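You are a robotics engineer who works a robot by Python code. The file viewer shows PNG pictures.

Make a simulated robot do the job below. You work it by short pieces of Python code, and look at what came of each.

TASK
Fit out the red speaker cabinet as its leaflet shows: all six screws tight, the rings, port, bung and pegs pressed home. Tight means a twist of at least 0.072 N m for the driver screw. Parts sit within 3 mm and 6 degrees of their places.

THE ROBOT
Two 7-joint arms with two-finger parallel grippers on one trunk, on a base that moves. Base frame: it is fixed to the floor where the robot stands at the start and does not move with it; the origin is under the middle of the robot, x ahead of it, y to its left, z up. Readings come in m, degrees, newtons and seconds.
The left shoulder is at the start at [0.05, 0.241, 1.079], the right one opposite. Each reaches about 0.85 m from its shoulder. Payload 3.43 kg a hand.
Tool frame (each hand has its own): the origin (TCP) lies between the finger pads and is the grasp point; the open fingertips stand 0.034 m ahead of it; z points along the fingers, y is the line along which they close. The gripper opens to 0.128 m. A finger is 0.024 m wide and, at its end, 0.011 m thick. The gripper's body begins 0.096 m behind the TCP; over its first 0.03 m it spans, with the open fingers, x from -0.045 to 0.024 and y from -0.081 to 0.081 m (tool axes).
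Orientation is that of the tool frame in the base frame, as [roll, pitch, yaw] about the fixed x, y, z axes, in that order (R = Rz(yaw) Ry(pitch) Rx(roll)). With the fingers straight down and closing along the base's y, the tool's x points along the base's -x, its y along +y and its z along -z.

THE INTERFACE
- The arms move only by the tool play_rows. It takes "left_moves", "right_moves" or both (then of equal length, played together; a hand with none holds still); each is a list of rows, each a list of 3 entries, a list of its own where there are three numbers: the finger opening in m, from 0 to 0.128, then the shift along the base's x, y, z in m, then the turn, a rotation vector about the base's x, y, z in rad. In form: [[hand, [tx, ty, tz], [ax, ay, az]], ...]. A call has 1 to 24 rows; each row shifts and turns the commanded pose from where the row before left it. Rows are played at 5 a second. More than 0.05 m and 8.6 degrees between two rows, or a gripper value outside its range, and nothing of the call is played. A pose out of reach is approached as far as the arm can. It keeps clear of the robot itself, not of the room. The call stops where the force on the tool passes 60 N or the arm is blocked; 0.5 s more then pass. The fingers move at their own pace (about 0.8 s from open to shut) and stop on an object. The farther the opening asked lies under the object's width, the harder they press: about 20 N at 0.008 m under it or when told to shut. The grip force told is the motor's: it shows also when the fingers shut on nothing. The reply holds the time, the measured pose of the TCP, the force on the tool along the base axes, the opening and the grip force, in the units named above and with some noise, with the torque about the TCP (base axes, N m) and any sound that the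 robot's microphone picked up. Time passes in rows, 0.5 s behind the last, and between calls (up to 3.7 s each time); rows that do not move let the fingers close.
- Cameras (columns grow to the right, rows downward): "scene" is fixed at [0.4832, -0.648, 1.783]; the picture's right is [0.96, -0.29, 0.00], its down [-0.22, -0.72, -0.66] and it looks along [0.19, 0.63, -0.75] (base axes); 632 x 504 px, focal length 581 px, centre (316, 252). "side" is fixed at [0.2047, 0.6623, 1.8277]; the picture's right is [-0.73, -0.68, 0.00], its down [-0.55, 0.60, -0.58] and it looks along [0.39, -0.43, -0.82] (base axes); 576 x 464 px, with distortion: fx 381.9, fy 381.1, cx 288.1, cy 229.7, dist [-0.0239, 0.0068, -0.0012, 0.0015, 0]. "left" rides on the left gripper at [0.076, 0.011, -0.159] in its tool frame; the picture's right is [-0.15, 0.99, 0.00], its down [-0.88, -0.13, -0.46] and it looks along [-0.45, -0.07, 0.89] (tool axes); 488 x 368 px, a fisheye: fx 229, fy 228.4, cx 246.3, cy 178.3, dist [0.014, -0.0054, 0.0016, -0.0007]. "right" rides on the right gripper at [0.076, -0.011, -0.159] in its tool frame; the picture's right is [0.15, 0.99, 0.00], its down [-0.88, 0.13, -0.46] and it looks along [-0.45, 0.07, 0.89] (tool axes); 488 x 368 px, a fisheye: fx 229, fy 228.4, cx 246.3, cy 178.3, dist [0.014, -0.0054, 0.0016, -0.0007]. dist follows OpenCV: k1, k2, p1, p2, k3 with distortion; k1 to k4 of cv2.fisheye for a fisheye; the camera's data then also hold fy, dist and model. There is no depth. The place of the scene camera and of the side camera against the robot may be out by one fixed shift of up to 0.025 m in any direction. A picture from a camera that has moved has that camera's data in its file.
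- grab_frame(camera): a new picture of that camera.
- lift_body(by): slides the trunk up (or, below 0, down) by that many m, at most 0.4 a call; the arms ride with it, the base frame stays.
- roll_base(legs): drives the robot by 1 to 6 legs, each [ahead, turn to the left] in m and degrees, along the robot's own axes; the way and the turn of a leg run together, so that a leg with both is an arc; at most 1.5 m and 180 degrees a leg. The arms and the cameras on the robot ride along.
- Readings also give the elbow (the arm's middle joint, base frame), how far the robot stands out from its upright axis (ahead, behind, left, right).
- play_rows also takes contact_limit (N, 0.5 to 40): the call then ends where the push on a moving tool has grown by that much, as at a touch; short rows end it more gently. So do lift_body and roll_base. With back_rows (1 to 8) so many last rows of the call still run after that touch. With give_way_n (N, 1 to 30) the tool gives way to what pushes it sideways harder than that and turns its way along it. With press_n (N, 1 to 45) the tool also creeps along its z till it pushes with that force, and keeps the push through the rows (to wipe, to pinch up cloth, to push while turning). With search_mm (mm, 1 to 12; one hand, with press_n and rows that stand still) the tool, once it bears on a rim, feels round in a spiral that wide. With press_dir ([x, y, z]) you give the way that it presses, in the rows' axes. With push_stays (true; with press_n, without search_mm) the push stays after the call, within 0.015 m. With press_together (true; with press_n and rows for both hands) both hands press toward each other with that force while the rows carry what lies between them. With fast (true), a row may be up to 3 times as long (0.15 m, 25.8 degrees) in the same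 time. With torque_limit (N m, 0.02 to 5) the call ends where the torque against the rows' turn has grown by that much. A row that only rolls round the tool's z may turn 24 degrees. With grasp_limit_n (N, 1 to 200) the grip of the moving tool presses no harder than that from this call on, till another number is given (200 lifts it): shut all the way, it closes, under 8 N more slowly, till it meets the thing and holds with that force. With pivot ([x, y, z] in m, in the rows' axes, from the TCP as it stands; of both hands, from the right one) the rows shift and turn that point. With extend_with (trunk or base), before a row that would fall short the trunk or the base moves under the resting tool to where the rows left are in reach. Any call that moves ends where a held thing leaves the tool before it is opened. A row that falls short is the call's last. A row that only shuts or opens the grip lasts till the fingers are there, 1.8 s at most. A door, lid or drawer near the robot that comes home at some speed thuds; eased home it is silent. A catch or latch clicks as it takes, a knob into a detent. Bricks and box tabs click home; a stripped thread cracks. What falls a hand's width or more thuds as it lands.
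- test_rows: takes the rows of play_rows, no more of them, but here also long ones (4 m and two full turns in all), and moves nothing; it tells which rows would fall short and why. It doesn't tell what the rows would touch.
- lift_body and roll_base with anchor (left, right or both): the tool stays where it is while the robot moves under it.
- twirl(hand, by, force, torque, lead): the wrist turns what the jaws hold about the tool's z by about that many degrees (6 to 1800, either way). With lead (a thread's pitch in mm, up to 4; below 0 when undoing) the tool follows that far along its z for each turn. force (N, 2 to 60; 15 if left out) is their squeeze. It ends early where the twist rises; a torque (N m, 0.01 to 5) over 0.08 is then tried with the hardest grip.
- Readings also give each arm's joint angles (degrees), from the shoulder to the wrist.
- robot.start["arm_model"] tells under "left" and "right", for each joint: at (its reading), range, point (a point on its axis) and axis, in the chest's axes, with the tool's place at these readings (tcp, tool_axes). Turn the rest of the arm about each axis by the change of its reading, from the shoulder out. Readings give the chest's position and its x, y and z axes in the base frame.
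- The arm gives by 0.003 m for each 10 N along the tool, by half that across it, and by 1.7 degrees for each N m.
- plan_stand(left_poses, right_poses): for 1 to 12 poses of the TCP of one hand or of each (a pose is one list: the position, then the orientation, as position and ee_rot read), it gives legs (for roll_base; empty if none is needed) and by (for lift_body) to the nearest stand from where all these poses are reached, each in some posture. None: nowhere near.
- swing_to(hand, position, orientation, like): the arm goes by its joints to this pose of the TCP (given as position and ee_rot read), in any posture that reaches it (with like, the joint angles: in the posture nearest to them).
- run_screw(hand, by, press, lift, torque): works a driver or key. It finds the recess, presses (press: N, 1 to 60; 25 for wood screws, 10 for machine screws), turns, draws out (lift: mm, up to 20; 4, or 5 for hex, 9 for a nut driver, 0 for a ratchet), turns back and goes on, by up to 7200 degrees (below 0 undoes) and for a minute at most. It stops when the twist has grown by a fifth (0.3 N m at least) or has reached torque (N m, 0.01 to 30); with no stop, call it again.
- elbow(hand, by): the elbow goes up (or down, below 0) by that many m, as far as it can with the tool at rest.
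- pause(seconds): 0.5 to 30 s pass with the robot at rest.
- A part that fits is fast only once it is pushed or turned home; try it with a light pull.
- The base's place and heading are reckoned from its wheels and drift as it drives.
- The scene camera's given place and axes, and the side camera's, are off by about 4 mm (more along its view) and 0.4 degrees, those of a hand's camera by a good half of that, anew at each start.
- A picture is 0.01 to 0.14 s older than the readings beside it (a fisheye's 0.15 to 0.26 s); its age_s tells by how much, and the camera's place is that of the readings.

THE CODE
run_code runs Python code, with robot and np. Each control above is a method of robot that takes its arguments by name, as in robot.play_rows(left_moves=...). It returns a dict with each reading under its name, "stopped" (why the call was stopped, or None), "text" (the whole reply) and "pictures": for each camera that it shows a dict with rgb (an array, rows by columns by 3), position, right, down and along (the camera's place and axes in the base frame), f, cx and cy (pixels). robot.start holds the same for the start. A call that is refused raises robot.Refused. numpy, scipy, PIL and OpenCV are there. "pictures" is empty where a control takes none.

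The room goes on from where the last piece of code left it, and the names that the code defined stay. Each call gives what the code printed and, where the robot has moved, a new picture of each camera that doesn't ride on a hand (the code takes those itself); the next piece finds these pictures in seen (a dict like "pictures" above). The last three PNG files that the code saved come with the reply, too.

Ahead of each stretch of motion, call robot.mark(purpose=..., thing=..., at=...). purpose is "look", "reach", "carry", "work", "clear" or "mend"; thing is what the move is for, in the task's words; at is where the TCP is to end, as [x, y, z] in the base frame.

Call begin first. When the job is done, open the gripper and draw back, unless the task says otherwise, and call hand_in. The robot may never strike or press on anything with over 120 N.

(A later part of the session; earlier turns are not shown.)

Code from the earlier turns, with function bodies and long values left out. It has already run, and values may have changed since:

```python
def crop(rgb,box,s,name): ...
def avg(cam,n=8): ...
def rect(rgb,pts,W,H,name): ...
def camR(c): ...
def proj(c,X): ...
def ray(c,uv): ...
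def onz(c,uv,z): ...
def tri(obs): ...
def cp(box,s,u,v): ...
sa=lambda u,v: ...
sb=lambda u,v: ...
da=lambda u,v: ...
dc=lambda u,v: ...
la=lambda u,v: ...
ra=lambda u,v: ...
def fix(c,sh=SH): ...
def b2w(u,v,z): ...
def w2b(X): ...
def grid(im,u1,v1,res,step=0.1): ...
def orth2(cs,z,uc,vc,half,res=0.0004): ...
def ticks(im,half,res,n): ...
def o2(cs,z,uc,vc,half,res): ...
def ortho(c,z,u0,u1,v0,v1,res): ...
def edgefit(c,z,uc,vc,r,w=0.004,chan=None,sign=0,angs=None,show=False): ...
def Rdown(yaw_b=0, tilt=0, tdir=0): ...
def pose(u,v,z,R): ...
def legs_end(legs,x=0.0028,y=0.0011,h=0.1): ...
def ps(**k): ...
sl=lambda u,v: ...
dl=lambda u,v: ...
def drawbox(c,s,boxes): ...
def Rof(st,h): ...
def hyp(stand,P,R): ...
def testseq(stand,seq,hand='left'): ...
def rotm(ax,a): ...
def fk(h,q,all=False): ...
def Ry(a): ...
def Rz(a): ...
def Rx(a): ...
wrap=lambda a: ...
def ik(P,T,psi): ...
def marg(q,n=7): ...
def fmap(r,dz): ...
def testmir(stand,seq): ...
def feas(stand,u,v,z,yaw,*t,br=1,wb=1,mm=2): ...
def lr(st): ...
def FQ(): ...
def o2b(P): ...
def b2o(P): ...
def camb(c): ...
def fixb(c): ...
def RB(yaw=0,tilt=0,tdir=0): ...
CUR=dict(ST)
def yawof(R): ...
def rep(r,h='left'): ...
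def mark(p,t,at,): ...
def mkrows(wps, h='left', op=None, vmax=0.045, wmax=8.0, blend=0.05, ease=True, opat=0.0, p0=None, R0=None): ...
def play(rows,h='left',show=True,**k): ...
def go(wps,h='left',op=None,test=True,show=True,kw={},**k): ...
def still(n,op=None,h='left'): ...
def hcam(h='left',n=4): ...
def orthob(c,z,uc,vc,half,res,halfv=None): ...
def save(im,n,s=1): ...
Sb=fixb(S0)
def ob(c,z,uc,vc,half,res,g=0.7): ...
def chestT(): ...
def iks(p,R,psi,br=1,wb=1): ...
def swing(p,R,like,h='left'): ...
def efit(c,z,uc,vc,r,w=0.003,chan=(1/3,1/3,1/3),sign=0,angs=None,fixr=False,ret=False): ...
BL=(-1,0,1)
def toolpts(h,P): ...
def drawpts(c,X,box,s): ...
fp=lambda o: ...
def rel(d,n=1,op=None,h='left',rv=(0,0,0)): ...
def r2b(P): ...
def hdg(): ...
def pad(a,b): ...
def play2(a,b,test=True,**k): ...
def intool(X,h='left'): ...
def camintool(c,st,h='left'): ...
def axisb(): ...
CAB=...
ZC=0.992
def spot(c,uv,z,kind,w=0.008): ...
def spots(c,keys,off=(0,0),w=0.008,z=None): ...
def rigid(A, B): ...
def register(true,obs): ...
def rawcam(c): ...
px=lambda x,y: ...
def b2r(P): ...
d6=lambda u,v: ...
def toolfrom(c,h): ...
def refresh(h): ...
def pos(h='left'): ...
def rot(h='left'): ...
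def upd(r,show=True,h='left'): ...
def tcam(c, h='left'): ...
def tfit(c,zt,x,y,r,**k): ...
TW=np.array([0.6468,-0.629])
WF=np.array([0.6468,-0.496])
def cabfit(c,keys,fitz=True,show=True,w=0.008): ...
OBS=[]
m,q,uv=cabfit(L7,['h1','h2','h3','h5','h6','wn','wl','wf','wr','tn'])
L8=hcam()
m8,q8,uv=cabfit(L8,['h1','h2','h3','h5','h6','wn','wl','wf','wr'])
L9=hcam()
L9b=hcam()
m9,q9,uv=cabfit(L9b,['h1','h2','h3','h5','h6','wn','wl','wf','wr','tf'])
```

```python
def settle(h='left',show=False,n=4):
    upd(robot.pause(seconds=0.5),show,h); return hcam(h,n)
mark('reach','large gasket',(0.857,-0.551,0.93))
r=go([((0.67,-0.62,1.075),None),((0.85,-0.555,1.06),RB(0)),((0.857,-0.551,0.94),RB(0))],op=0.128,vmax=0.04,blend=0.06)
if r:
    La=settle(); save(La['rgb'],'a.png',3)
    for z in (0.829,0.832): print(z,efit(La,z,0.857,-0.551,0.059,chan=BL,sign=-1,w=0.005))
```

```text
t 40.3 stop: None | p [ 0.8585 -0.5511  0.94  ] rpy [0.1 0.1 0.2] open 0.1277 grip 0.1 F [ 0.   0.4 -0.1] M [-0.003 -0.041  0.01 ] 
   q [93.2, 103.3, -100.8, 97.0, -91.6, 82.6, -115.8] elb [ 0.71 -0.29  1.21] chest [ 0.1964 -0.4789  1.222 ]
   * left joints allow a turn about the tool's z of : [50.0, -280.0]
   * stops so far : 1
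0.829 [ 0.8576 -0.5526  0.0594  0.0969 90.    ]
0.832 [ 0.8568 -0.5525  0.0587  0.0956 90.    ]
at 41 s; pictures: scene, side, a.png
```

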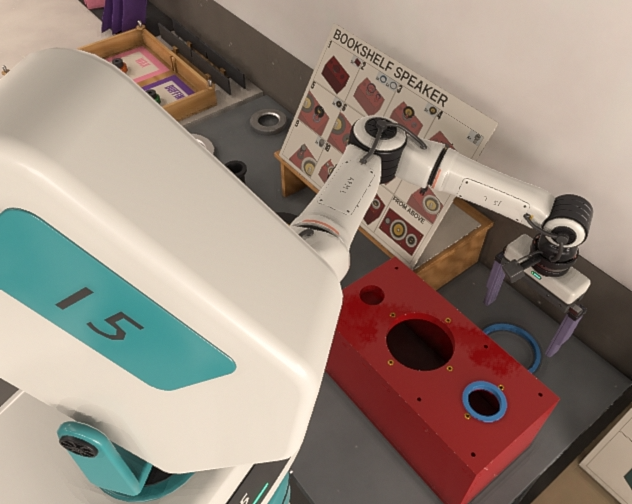

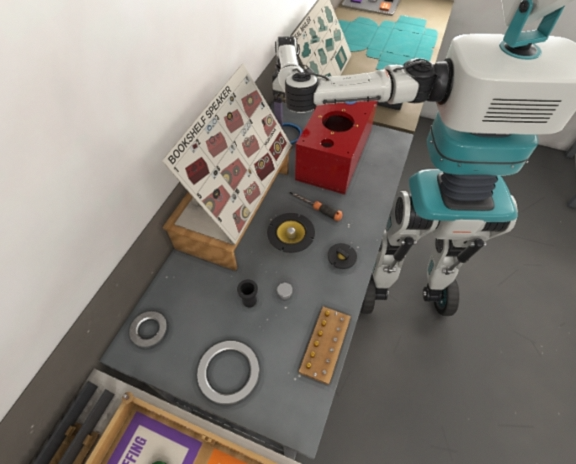

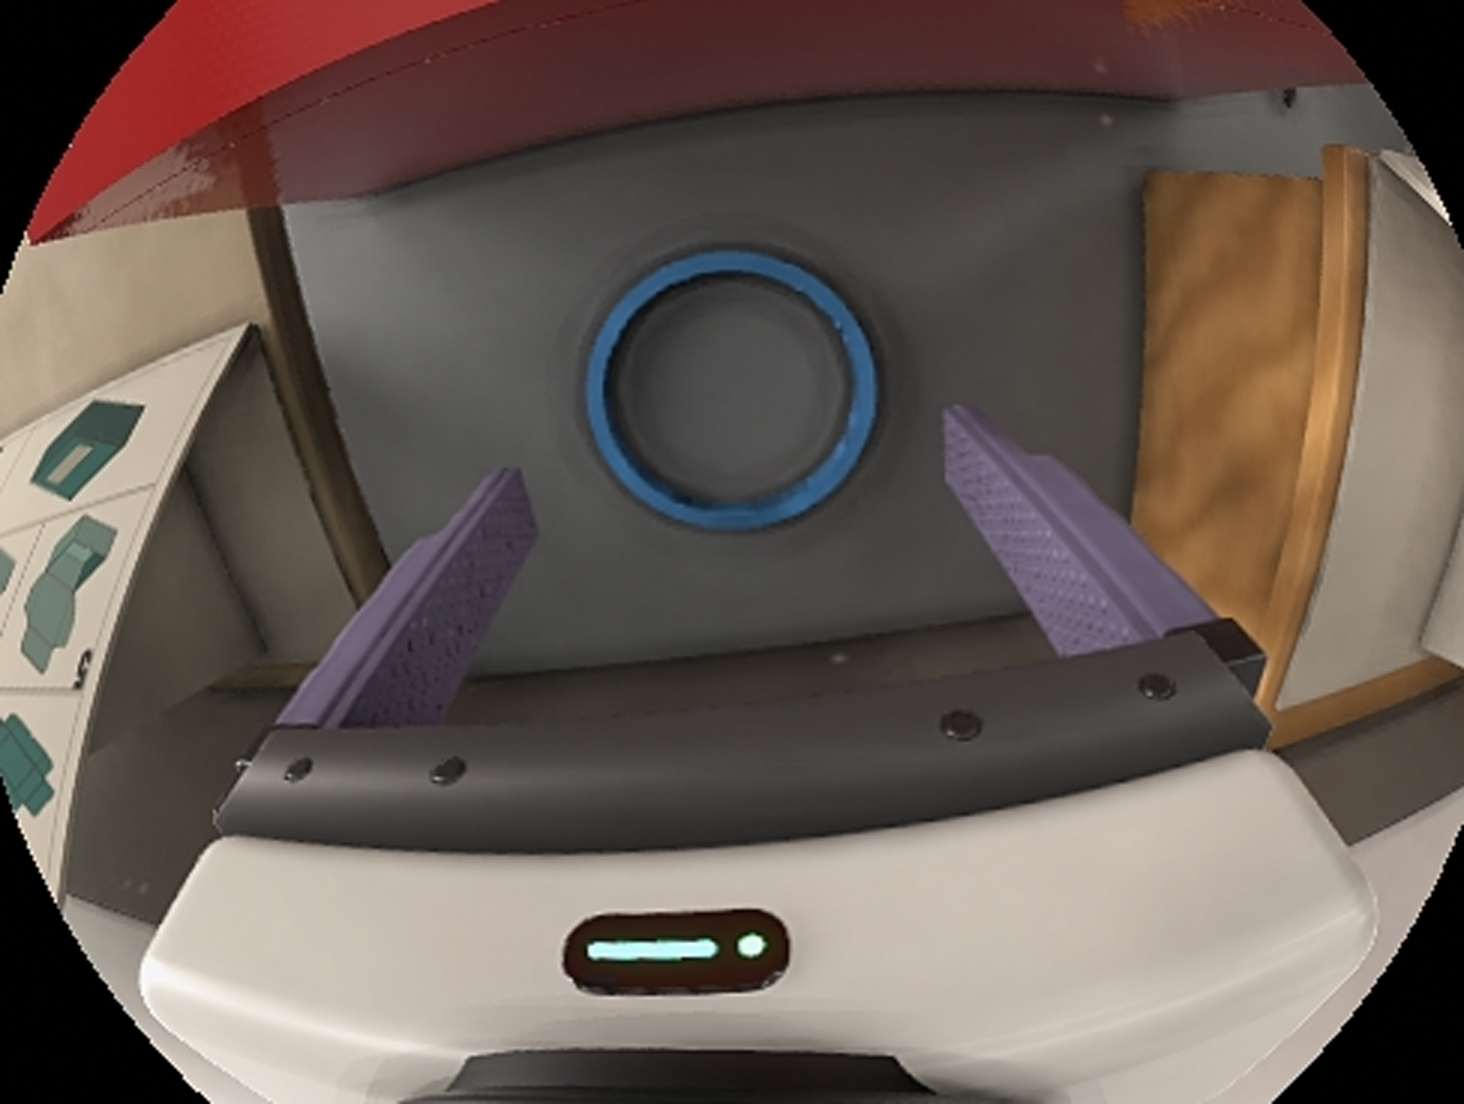

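```python
mark('reach','large gasket',(0.857,-0.5525,0.8575))
r=go([((0.857,-0.5525,0.875),RB(0))],vmax=0.03)
Lb=settle(show=True); g=efit(Lb,0.831,0.857,-0.5525,0.059,chan=BL,sign=-1,angs=np.r_[-60:60:3,120:240:3]); print(g)
d=np.array([g[0],g[1],0.8575])-pos(); print(d)
if np.abs(d[:2]).max()<0.004:
    r=play(rel((d[0],d[1],d[2]*.5),2)+rel((0,0,d[2]*.5),3),contact_limit=4)
    if not r['stopped']:
        r=play(still(2,op=0.0),grasp_limit_n=12)
Lc=hcam(); save(Lc['rgb'],'a.png',3)
print(tfit(Lc,0.026,0,0,0.059,chan=BL,sign=-1,angs=np.r_[-60:60:3,120:240:3]))
```

```text
t 42.0 stop: None | p [ 0.8568 -0.5524  0.8742] rpy [ 0.2  0.3 -0.2] open 0.1277 grip 0.0 F [ 1.2  0.  -0.4] M [-0.003 -0.009  0.01 ] 
   q [87.4, 99.6, -108.4, 93.9, -90.9, 69.2, -115.7] elb [ 0.72 -0.31  1.22] chest [ 0.1963 -0.4789  1.222 ]
   * left joints allow a turn about the tool's z of : [50.0, -280.0]
   * stops so far : 1
t 42.5 stop: None | p [ 0.8568 -0.5521  0.8741] rpy [ 0.2  0.2 -0.3] open 0.1277 grip 0.1 F [ 0.2 -0.3 -0.5] M [-0.016 -0.016  0.02 ] 
   q [87.4, 99.7, -108.4, 94.0, -90.9, 69.2, -115.7] elb [ 0.72 -0.31  1.22] chest [ 0.1963 -0.4789  1.222 ]
   * left_mean force : [0.34, 0.31, -0.15]
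   * right_mean force : [0.1, 0.0, -0.15]
   * stops so far : 1
[ 0.857  -0.5515  0.059   0.0506 80.    ]
[ 0.0002  0.0007 -0.0166]
t 44.0 stop: None | p [ 0.8565 -0.5528  0.8583] rpy [ 0.1  0.3 -0.2] open 0.1277 grip 0.0 F [-0.3  0.2  0.3] M [-0.035 -0.009 -0.01 ] 
   q [85.8, 98.4, -110.2, 92.7, -90.4, 65.9, -115.8] elb [ 0.72 -0.31  1.22] chest [ 0.1963 -0.4789  1.222 ]
   * left joints allow a turn about the tool's z of : [50.0, -280.0]
   * stops so far : 1
t 45.1 stop: None | p [ 0.8563 -0.5515  0.8572] rpy [ 0.1  0.1 -0.2] open 0.1162 grip 11.4 F [0.  0.4 0.7] M [ 0.013 -0.025  0.03 ] 
   q [85.8, 98.6, -110.1, 93.0, -90.6, 65.7, -115.7] elb [ 0.72 -0.31  1.22] chest [ 0.1964 -0.4788  1.222 ]
   * left_mean force : [-0.06, 0.1, 0.35]
   * right_mean force : [0.1, -0.02, -0.16]
   * left joints allow a turn about the tool's z of : [50.0, -280.0]
   * stops so far : 1
[ 0.0002  0.0002  0.0587  0.0517 80.    ]
at 45 s; pictures: scene, side, a.png
```

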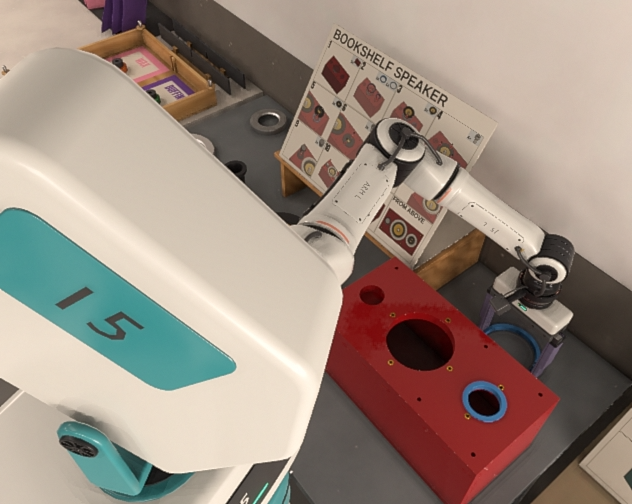

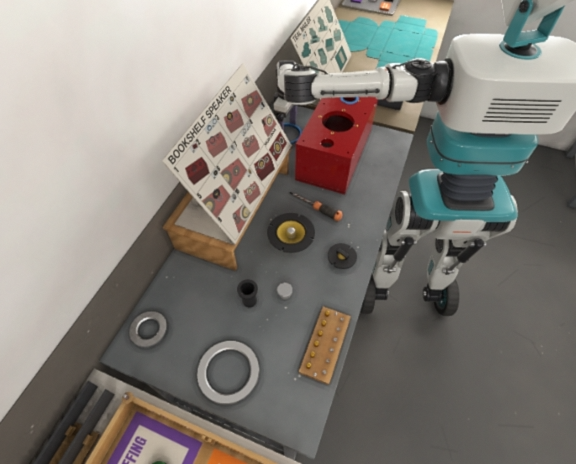

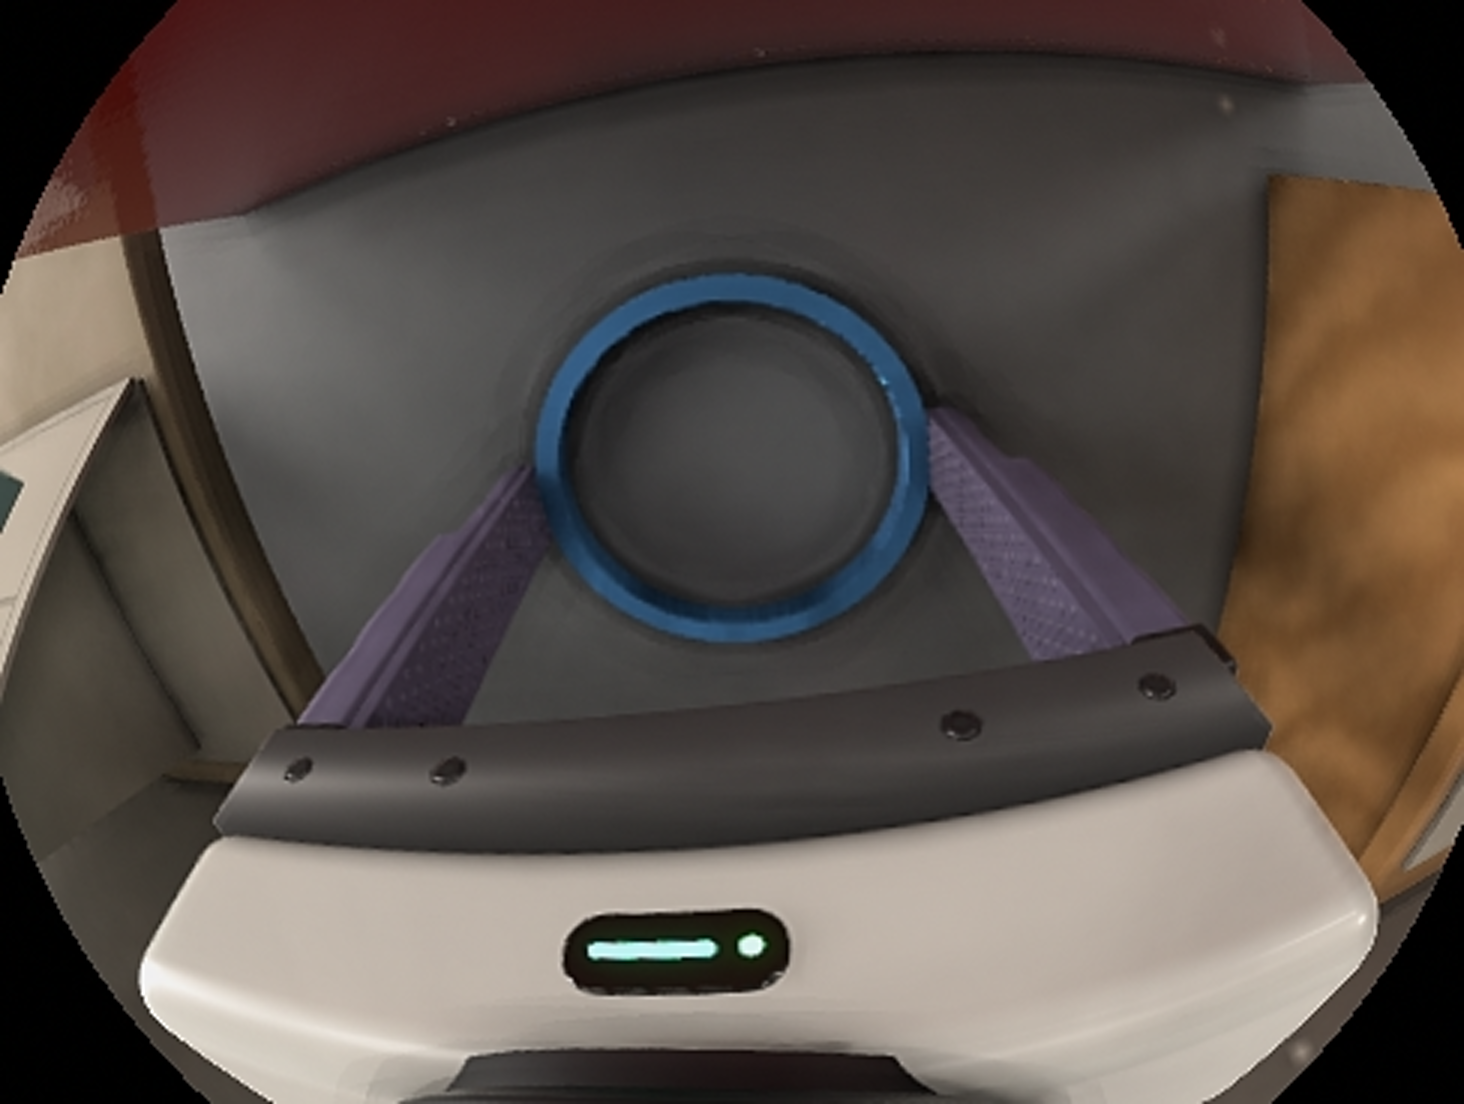

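```python
mark('carry','large gasket',(0.69,-0.545,1.07))
r=go([((0.855,-0.551,1.06),None),((0.69,-0.545,1.07),RB(0))],vmax=0.04,blend=0.04)
if r and not r['stopped']:
    a0,h0=axisb(); print(a0,h0)
    r=upd(robot.roll_base(legs=[[-0.045,0.0],[0.0,float(-12-h0)]],anchor='left')); print(axisb())
Ld=settle(); save(Ld['rgb'],'a.png',3); save(grid(orthob(Ld,ZC,0.65,-0.52,0.13,0.0004,0.22),0.78,-0.30,0.0004,0.05),'b.png')
```

```text
t 47.8 stop: None | p [ 0.6908 -0.5456  1.0712] rpy [ 0.   0.  -0.2] open 0.1162 grip 11.3 F [-0.3  0.3 -0.2] M [-0.019 -0.025  0.01 ] 
   q [92.4, 111.0, -72.4, 132.5, -77.0, 105.1, -87.0] elb [ 0.69 -0.26  1.22] chest [ 0.1964 -0.4789  1.2224]
   * left joints allow a turn about the tool's z of : [80.0, -260.0]
   * stops so far : 1
[ 0.2001 -0.476 ] -69.99751425057778
t 57.7 stop: None | p [ 0.6948 -0.526   1.0701] rpy [ 0.2 -0.   2.1] open 0.1162 grip 11.5 F [0.5 0.5 0.2] M [-0.019 -0.025  0.04 ] 
   q [93.7, 5.0, -79.4, 65.7, -91.3, 101.5, -107.0] elb [ 0.58 -0.25  1.25] chest [ 0.1813 -0.4375  1.2244]
   * stops so far : 1
(array([ 0.1858, -0.4333]), np.float64(-10.097514250577783))
at 58 s; pictures: scene, side, a.png, b.png
```

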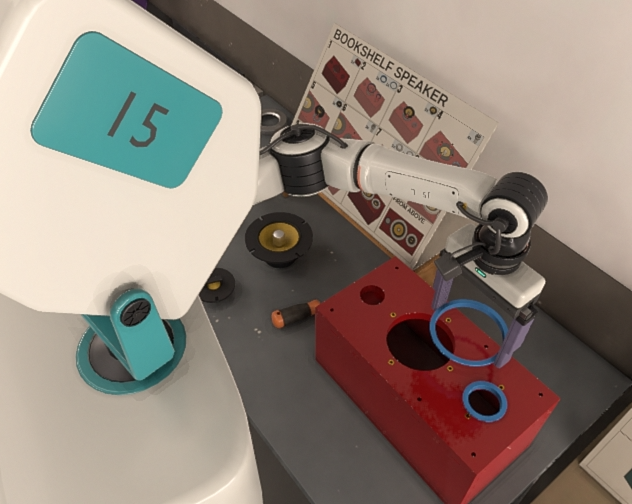

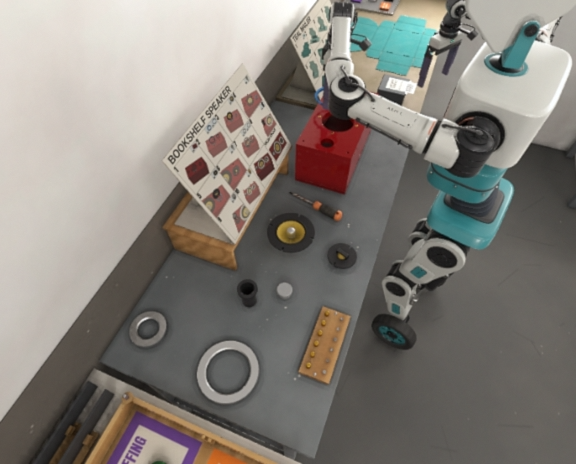

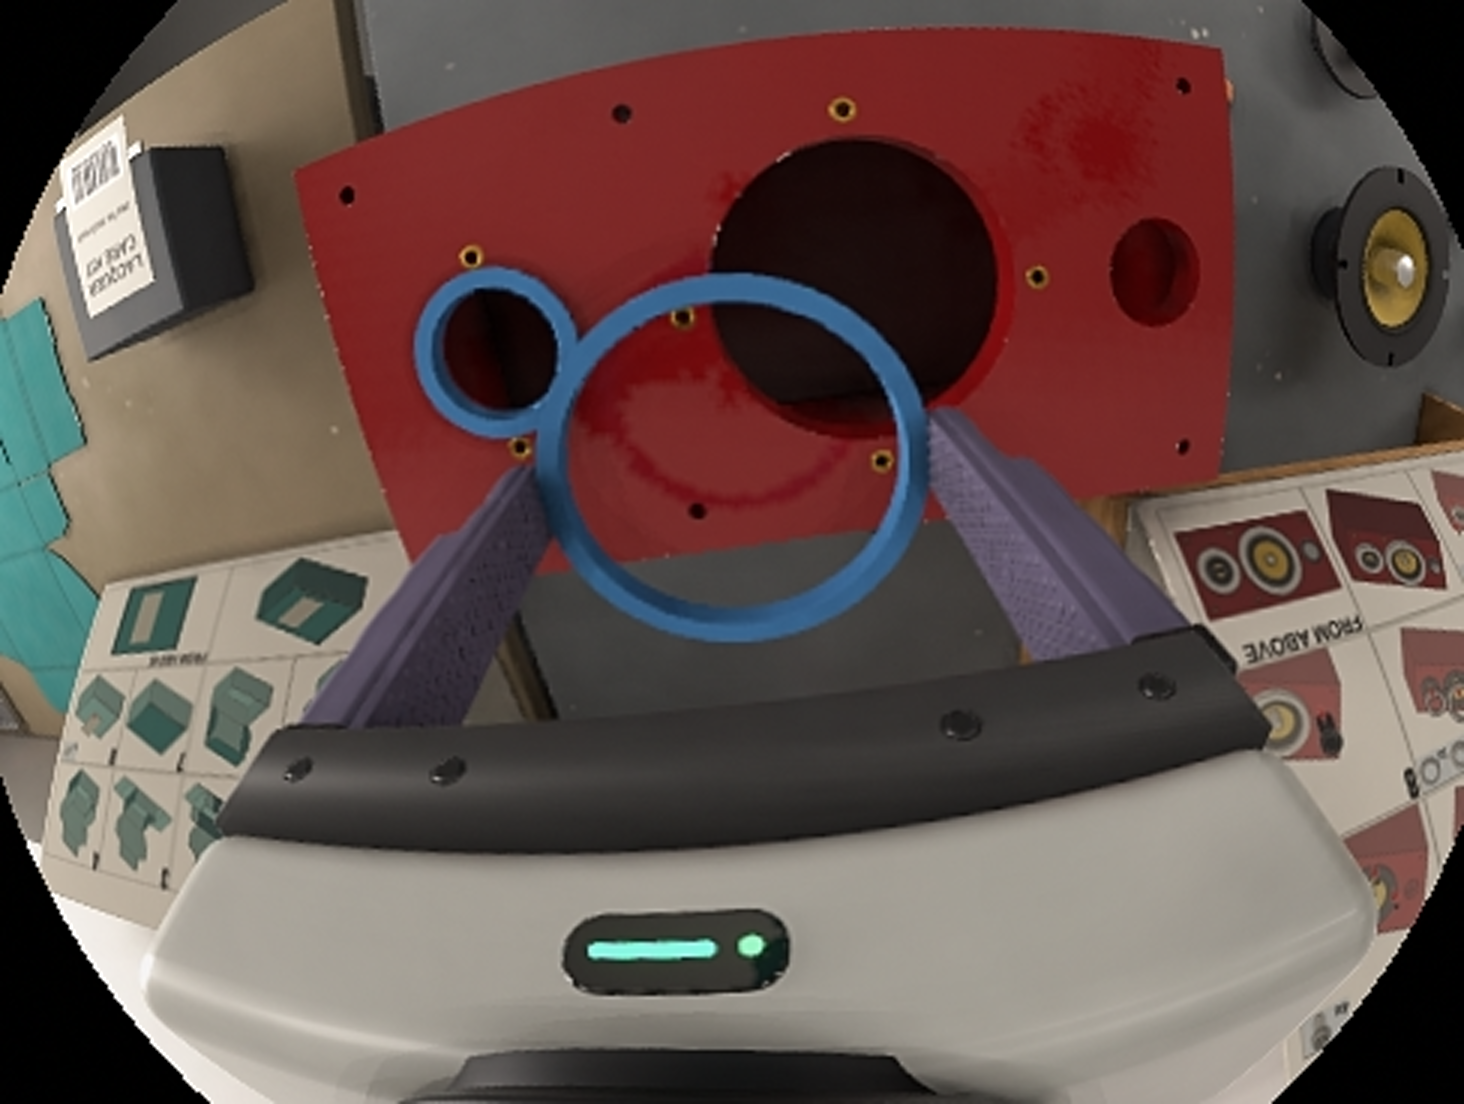

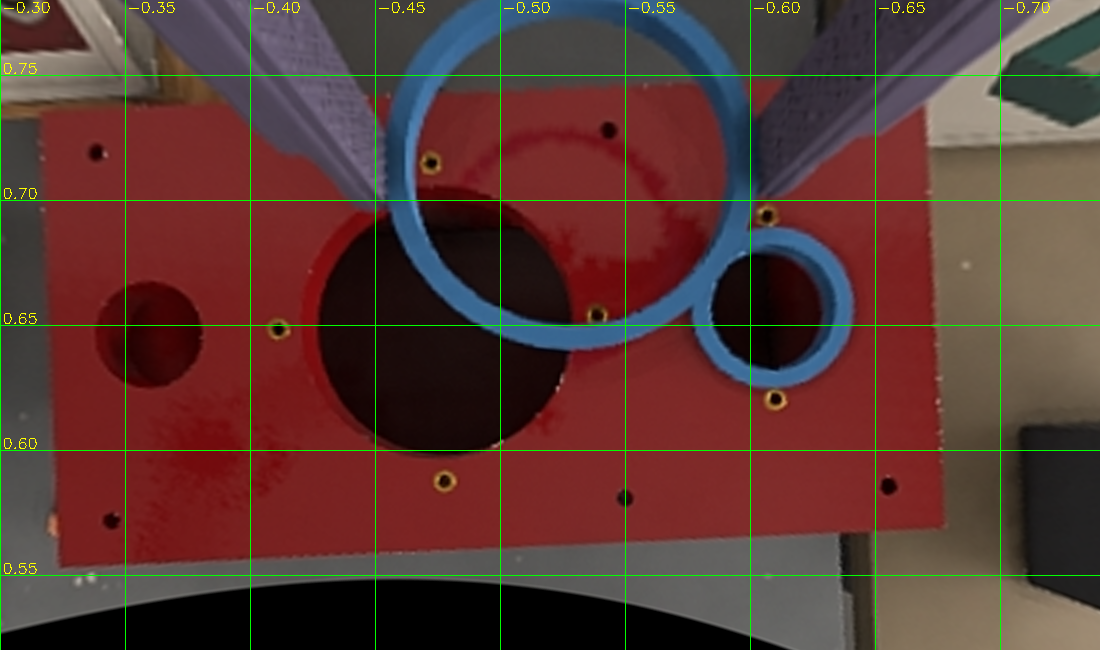

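```python
Ldr=rawcam(Ld); px=lambda x,y:(0.78-y*0.0004,-0.30-x*0.0004)
gs={'h1':px(111,521),'h2':px(96,152),'h3':px(625,498),'h4':px(609,130),'h5':px(888,486),'wn':px(444,481),'wf':px(430,163),'wl':px(278,329),'tn':px(775,399),'tf':px(767,215)}
obs={k:spot(Ld,v,ZC,'h' if k[0]=='h' else 'b') for k,v in gs.items()}
register([CAB[k] for k in obs],list(obs.values())); Ld=camb(Ldr); print(axisb(),r2b([0.05,0.241,0]))
m,q,uv=cabfit(Ld,list(gs)); OBS.append(('B',Ldr,uv))
mark('carry','large gasket',(*WF,1.042))
r=go([((*m(WF),1.042),RB(0))],vmax=0.03)
Le=settle(); m,q,uv=cabfit(Le,['h1','h2','h3','h5','wn','tn']); print(m(WF))
g=tfit(Le,0.026,0,0,0.059,chan=BL,sign=-1,angs=np.r_[-60:60:3,120:240:3]); print(g,toolpts('left',[g[0],g[1],0.035]))
save(Le['rgb'],'a.png',3)
```

```text
reg 2.6587104877294303 [-0.0177 -0.0095] res mm [[0.2, -0.8], [-0.4, -0.1], [0.5, 0.2], [0.2, 0.6], [0.6, 0.4], [0.3, -0.1], [0.2, 0.2], [-0.0, -0.2], [0.0, 0.5], [-1.7, -0.8]] {'o': array([-0.0124, -0.0024,  0.    ]), 'th': np.float64(21.356224738307212)}
(array([ 0.1836, -0.4328]), np.float64(-12.756224738307212)) [ 0.2855 -0.2088  0.    ]
cab du,dv mm [-0.23 -0.15] deg -0.086 dz 0.67 {'h1': [-0.22, -0.01], 'h2': [0.09, -0.05], 'h3': [0.1, 0.1], 'h4': [0.25, 0.19], 'h5': [-0.05, 0.04], 'wn': [-0.03, 0.05], 'wf': [0.07, 0.21], 'wl': [-0.02, -0.01], 'tn': [0.01, -0.31], 'tf': [-1.13, -1.18]}
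t 59.4 stop: None | p [ 0.6464 -0.4962  1.0423] rpy [ 0.3 -0.1 -0.1] open 0.1162 grip 11.6 F [ 1.2  0.2 -0.2] M [-0.007 -0.019  0.02 ] 
   q [89.6, 17.5, -79.6, 88.2, -90.9, 100.4, -96.8] elb [ 0.59 -0.2   1.23] chest [ 0.179  -0.4366  1.2244]
   * left joints allow a turn about the tool's z of : [70.0, -270.0]
   * stops so far : 1
cab du,dv mm [-0.48 -0.45] deg -0.329 dz 0.76 {'h1': [-0.34, 0.3], 'h2': [3.84, -3.43], 'h3': [-0.13, -0.23], 'h5': [-0.25, -0.3], 'wn': [0.13, 0.86], 'tn': [0.05, 0.18]}
[ 0.6465 -0.4965]
[ 0.0002  0.0001  0.0587  0.0514 80.    ] [ 0.6464 -0.496   1.0075]
at 60 s; pictures: scene, side, a.png
```

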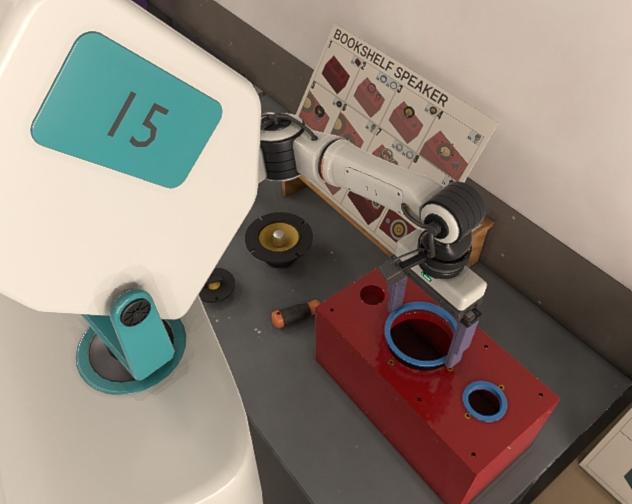

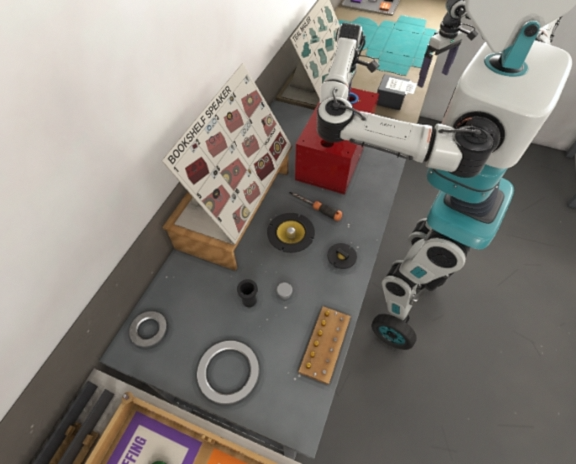

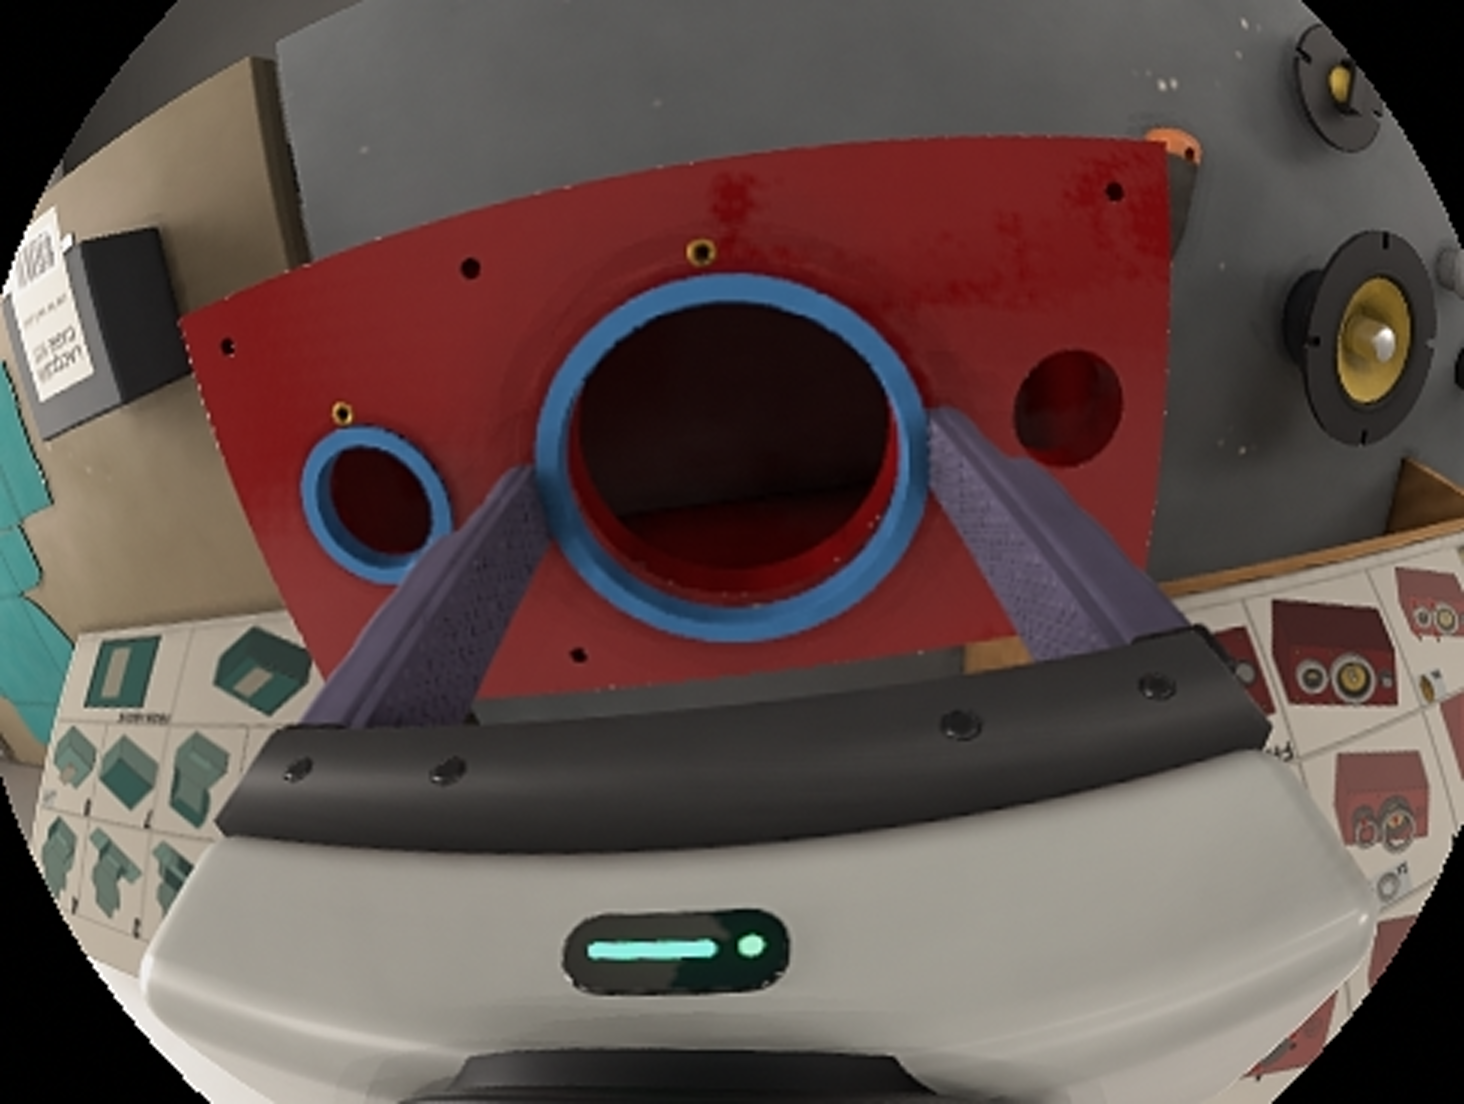

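```python
m,q,uv=cabfit(Le,['h1','h3','h4','h5','wn','tn']); OBS.append(('B',rawcam(Le),uv)); d=m(WF)-toolpts('left',[g[0],g[1],0.035])[:2]; print(d)
mark('carry','large gasket',(*WF,1.024))
r=play(rel((d[0],d[1],-0.011),3)+rel((0,0,-0.011),11),contact_limit=3)
print(tfit(hcam(),0.026,0,0,0.059,chan=BL,sign=-1,angs=np.r_[-60:60:3,120:240:3]))
if r['stopped'] and pos()[2]<1.026:
    mark('clear','large gasket',(*WF,1.05))
    r=play(rel((0,0,0.0005),1,op=0.128)+still(1,op=0.128)+rel((0,0,0.027),3,op=0.128))
Lf=settle(); m,q,uv=cabfit(Lf,['h1','h3','h4','h5','wn','tn']); print(m(WF))
for z in (0.993,0.994,0.995): print(z,efit(Lf,z+q[3],*m(WF),0.0587,chan=BL,sign=-1,angs=np.r_[-60:60:3,110:250:3]))
save(Lf['rgb'],'a.png',3)
```

```text
cab du,dv mm [-0.57 -0.14] deg -0.214 dz 0.96 {'h1': [-0.12, -0.11], 'h3': [-0.06, -0.25], 'h4': [-0.06, -0.02], 'h5': [-0.21, -0.11], 'wn': [0.3, 0.69], 'tn': [0.16, 0.3]}
[-0.0001 -0.0001]
t 63.0 stop: stopped in row 13 (left hand): the force on the tool changed by as much as was asked; the commanded pose now lies on the row's line, as far along as the tool got | p [ 0.6468 -0.4966  1.0247] rpy [ 0.1 -0.1 -0.1] open 0.1162 grip 11.3 F [ 1.   0.1 -0.4] M [-0.052  0.031  0.   ] 
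   q [87.9, 17.9, -80.6, 88.9, -92.3, 98.7, -96.7] elb [ 0.59 -0.2   1.22] chest [ 0.1789 -0.4366  1.2244]
   * left joints allow a turn about the tool's z of : [70.0, -270.0]
   * stops so far : 1
   * stopped in row 13 (left hand) : the force on the tool changed by as much as was asked; the commanded pose now lies on the row's line, as far along as the tool got
[ 0.0002  0.0001  0.0587  0.0512 80.    ]
t 64.7 stop: None | p [ 0.6467 -0.4964  1.0514] rpy [ 0.1 -0.2 -0.1] open 0.1281 grip 0.1 F [ 0.2 -0.3  0.5] M [0.011 0.028 0.01 ] 
   q [90.4, 17.4, -79.0, 88.0, -90.2, 101.1, -96.8] elb [ 0.59 -0.21  1.23] chest [ 0.1788 -0.4367  1.2244]
   * left joints allow a turn about the tool's z of : [70.0, -270.0]
   * stops so far : 1
cab du,dv mm [-0.05  0.05] deg -0.236 dz 0.38 {'h1': [-0.11, 0.12], 'h3': [0.11, 0.15], 'h4': [0.17, 0.25], 'h5': [-0.25, -0.01], 'wn': [-0.07, -0.91], 'tn': [0.05, -0.2]}
[ 0.6468 -0.4959]
0.993 [ 0.6466 -0.4959  0.059   0.0497 87.    ]
0.994 [ 0.6463 -0.4959  0.0587  0.0519 87.    ]
0.995 [ 0.6459 -0.4958  0.0585  0.0517 87.    ]
at 65 s; pictures: scene, side, a.png
```

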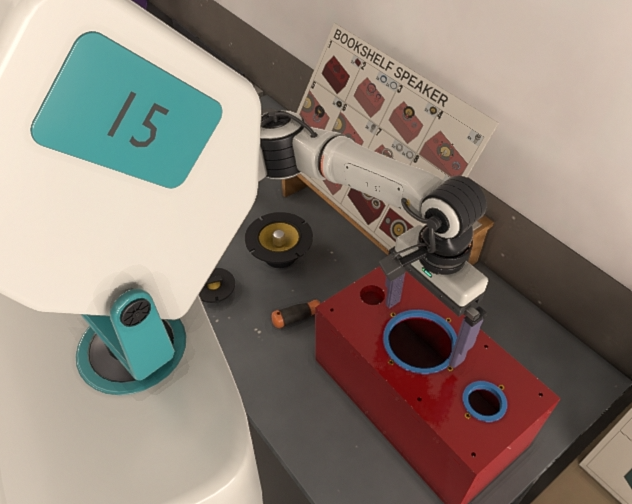

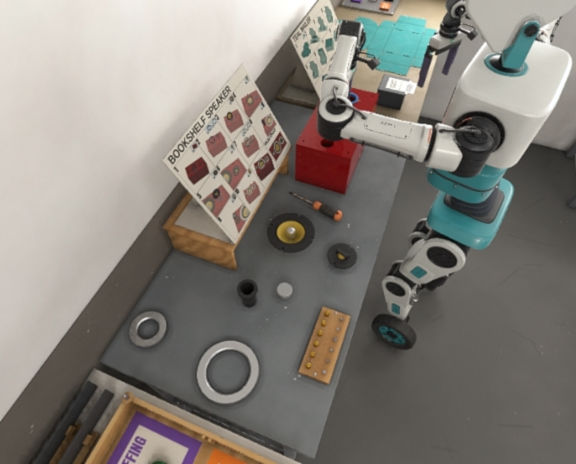

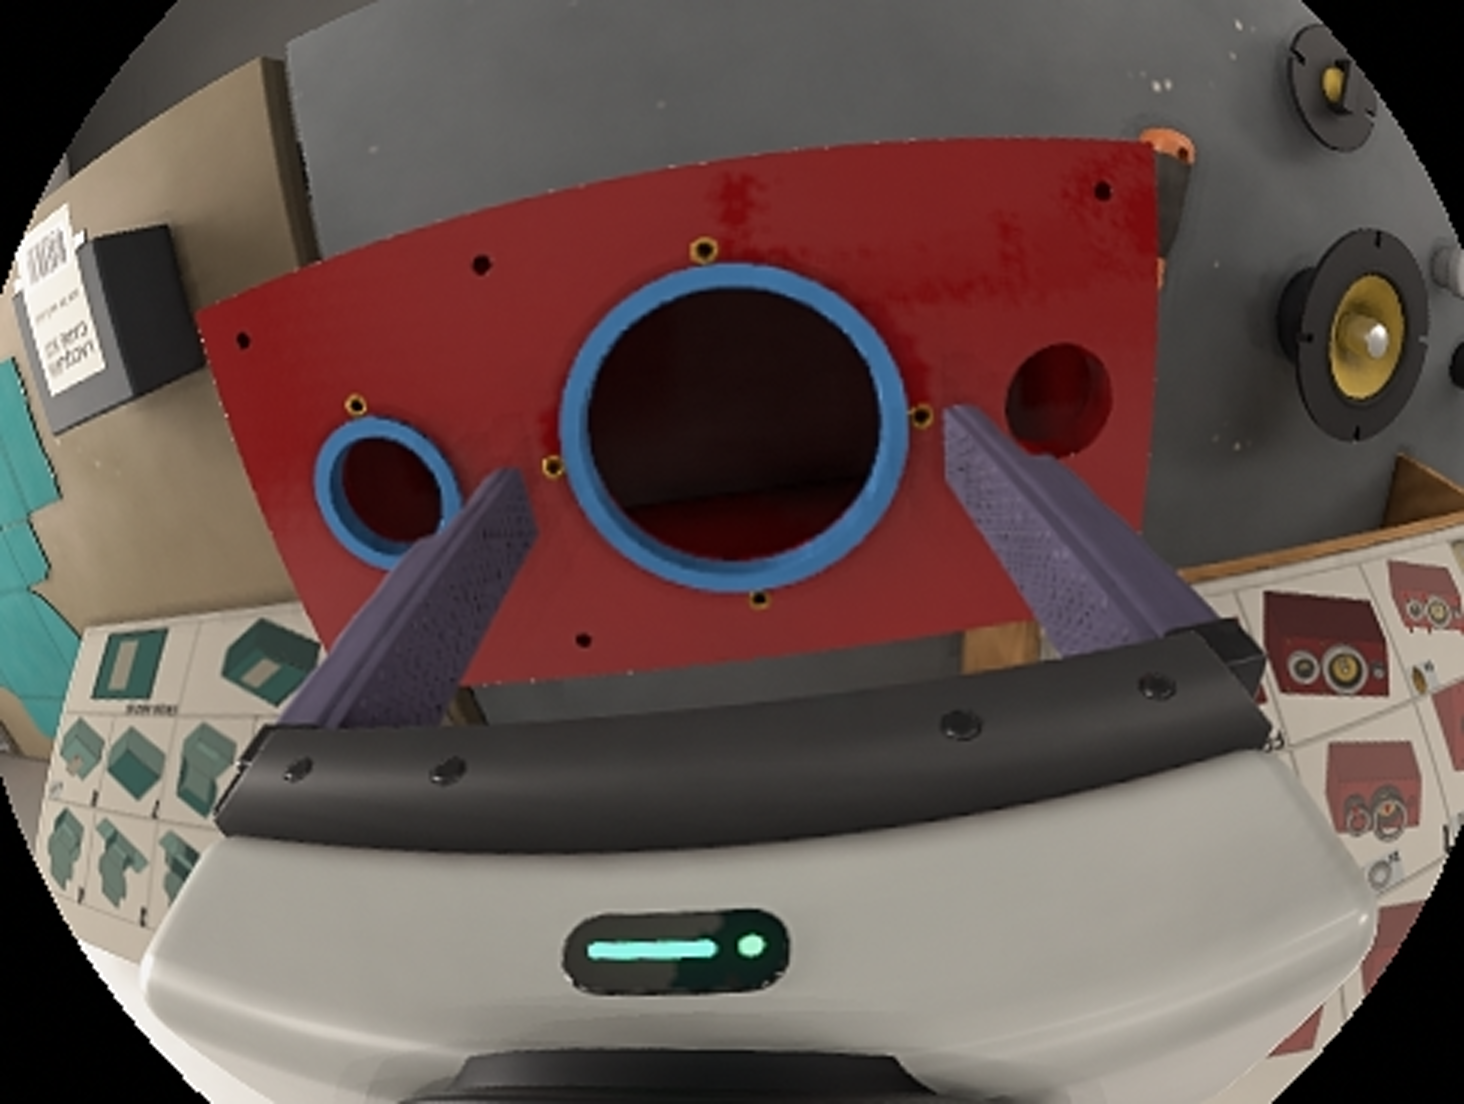

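```python
m,q,uv=cabfit(Lf,['h1','h3','h4','h5','wn','tn','wl','wr']); OBS.append(('B',rawcam(Lf),uv))
mark('reach','woofer',(0.6565,-0.087,0.95))
r=go([((0.65,-0.33,1.07),None),((0.6565,-0.12,1.02),RB(0)),((0.6565,-0.087,0.95),RB(0))],op=0.045,vmax=0.04,blend=0.08)
if r:
    Lg=settle(); save(Lg['rgb'],'a.png',3); save(np.hstack([ob(Lg,0.868,0.6565,-0.087,0.085,0.0002),ob(Lg,0.892,0.6565,-0.087,0.085,0.0002)]),'b.png')
```

```text
cab du,dv mm [-0.12  0.17] deg -0.215 dz 0.4 {'h1': [-0.03, 0.0], 'h3': [0.18, 0.08], 'h4': [0.28, 0.22], 'h5': [-0.2, -0.03], 'wn': [0.02, -1.0], 'tn': [0.11, -0.24], 'wl': [-0.35, 0.02], 'wr': [-0.1, 0.23]}
t 68.2 stop: None | p [ 0.6556 -0.0859  0.9495] rpy [-0.4  0.3 -0.1] open 0.0449 grip 0.1 F [-0.4  0.1 -0.1] M [ 0.017 -0.039  0.   ] 
   q [74.4, 83.0, -80.6, 105.9, -93.0, 84.7, -144.5] elb [0.4  0.07 1.21] chest [ 0.1796 -0.4366  1.2275]
   * left joints allow a turn about the tool's z of : [20.0, -310.0]
   * stops so far : 1
at 69 s; pictures: scene, side, a.png, b.png
```

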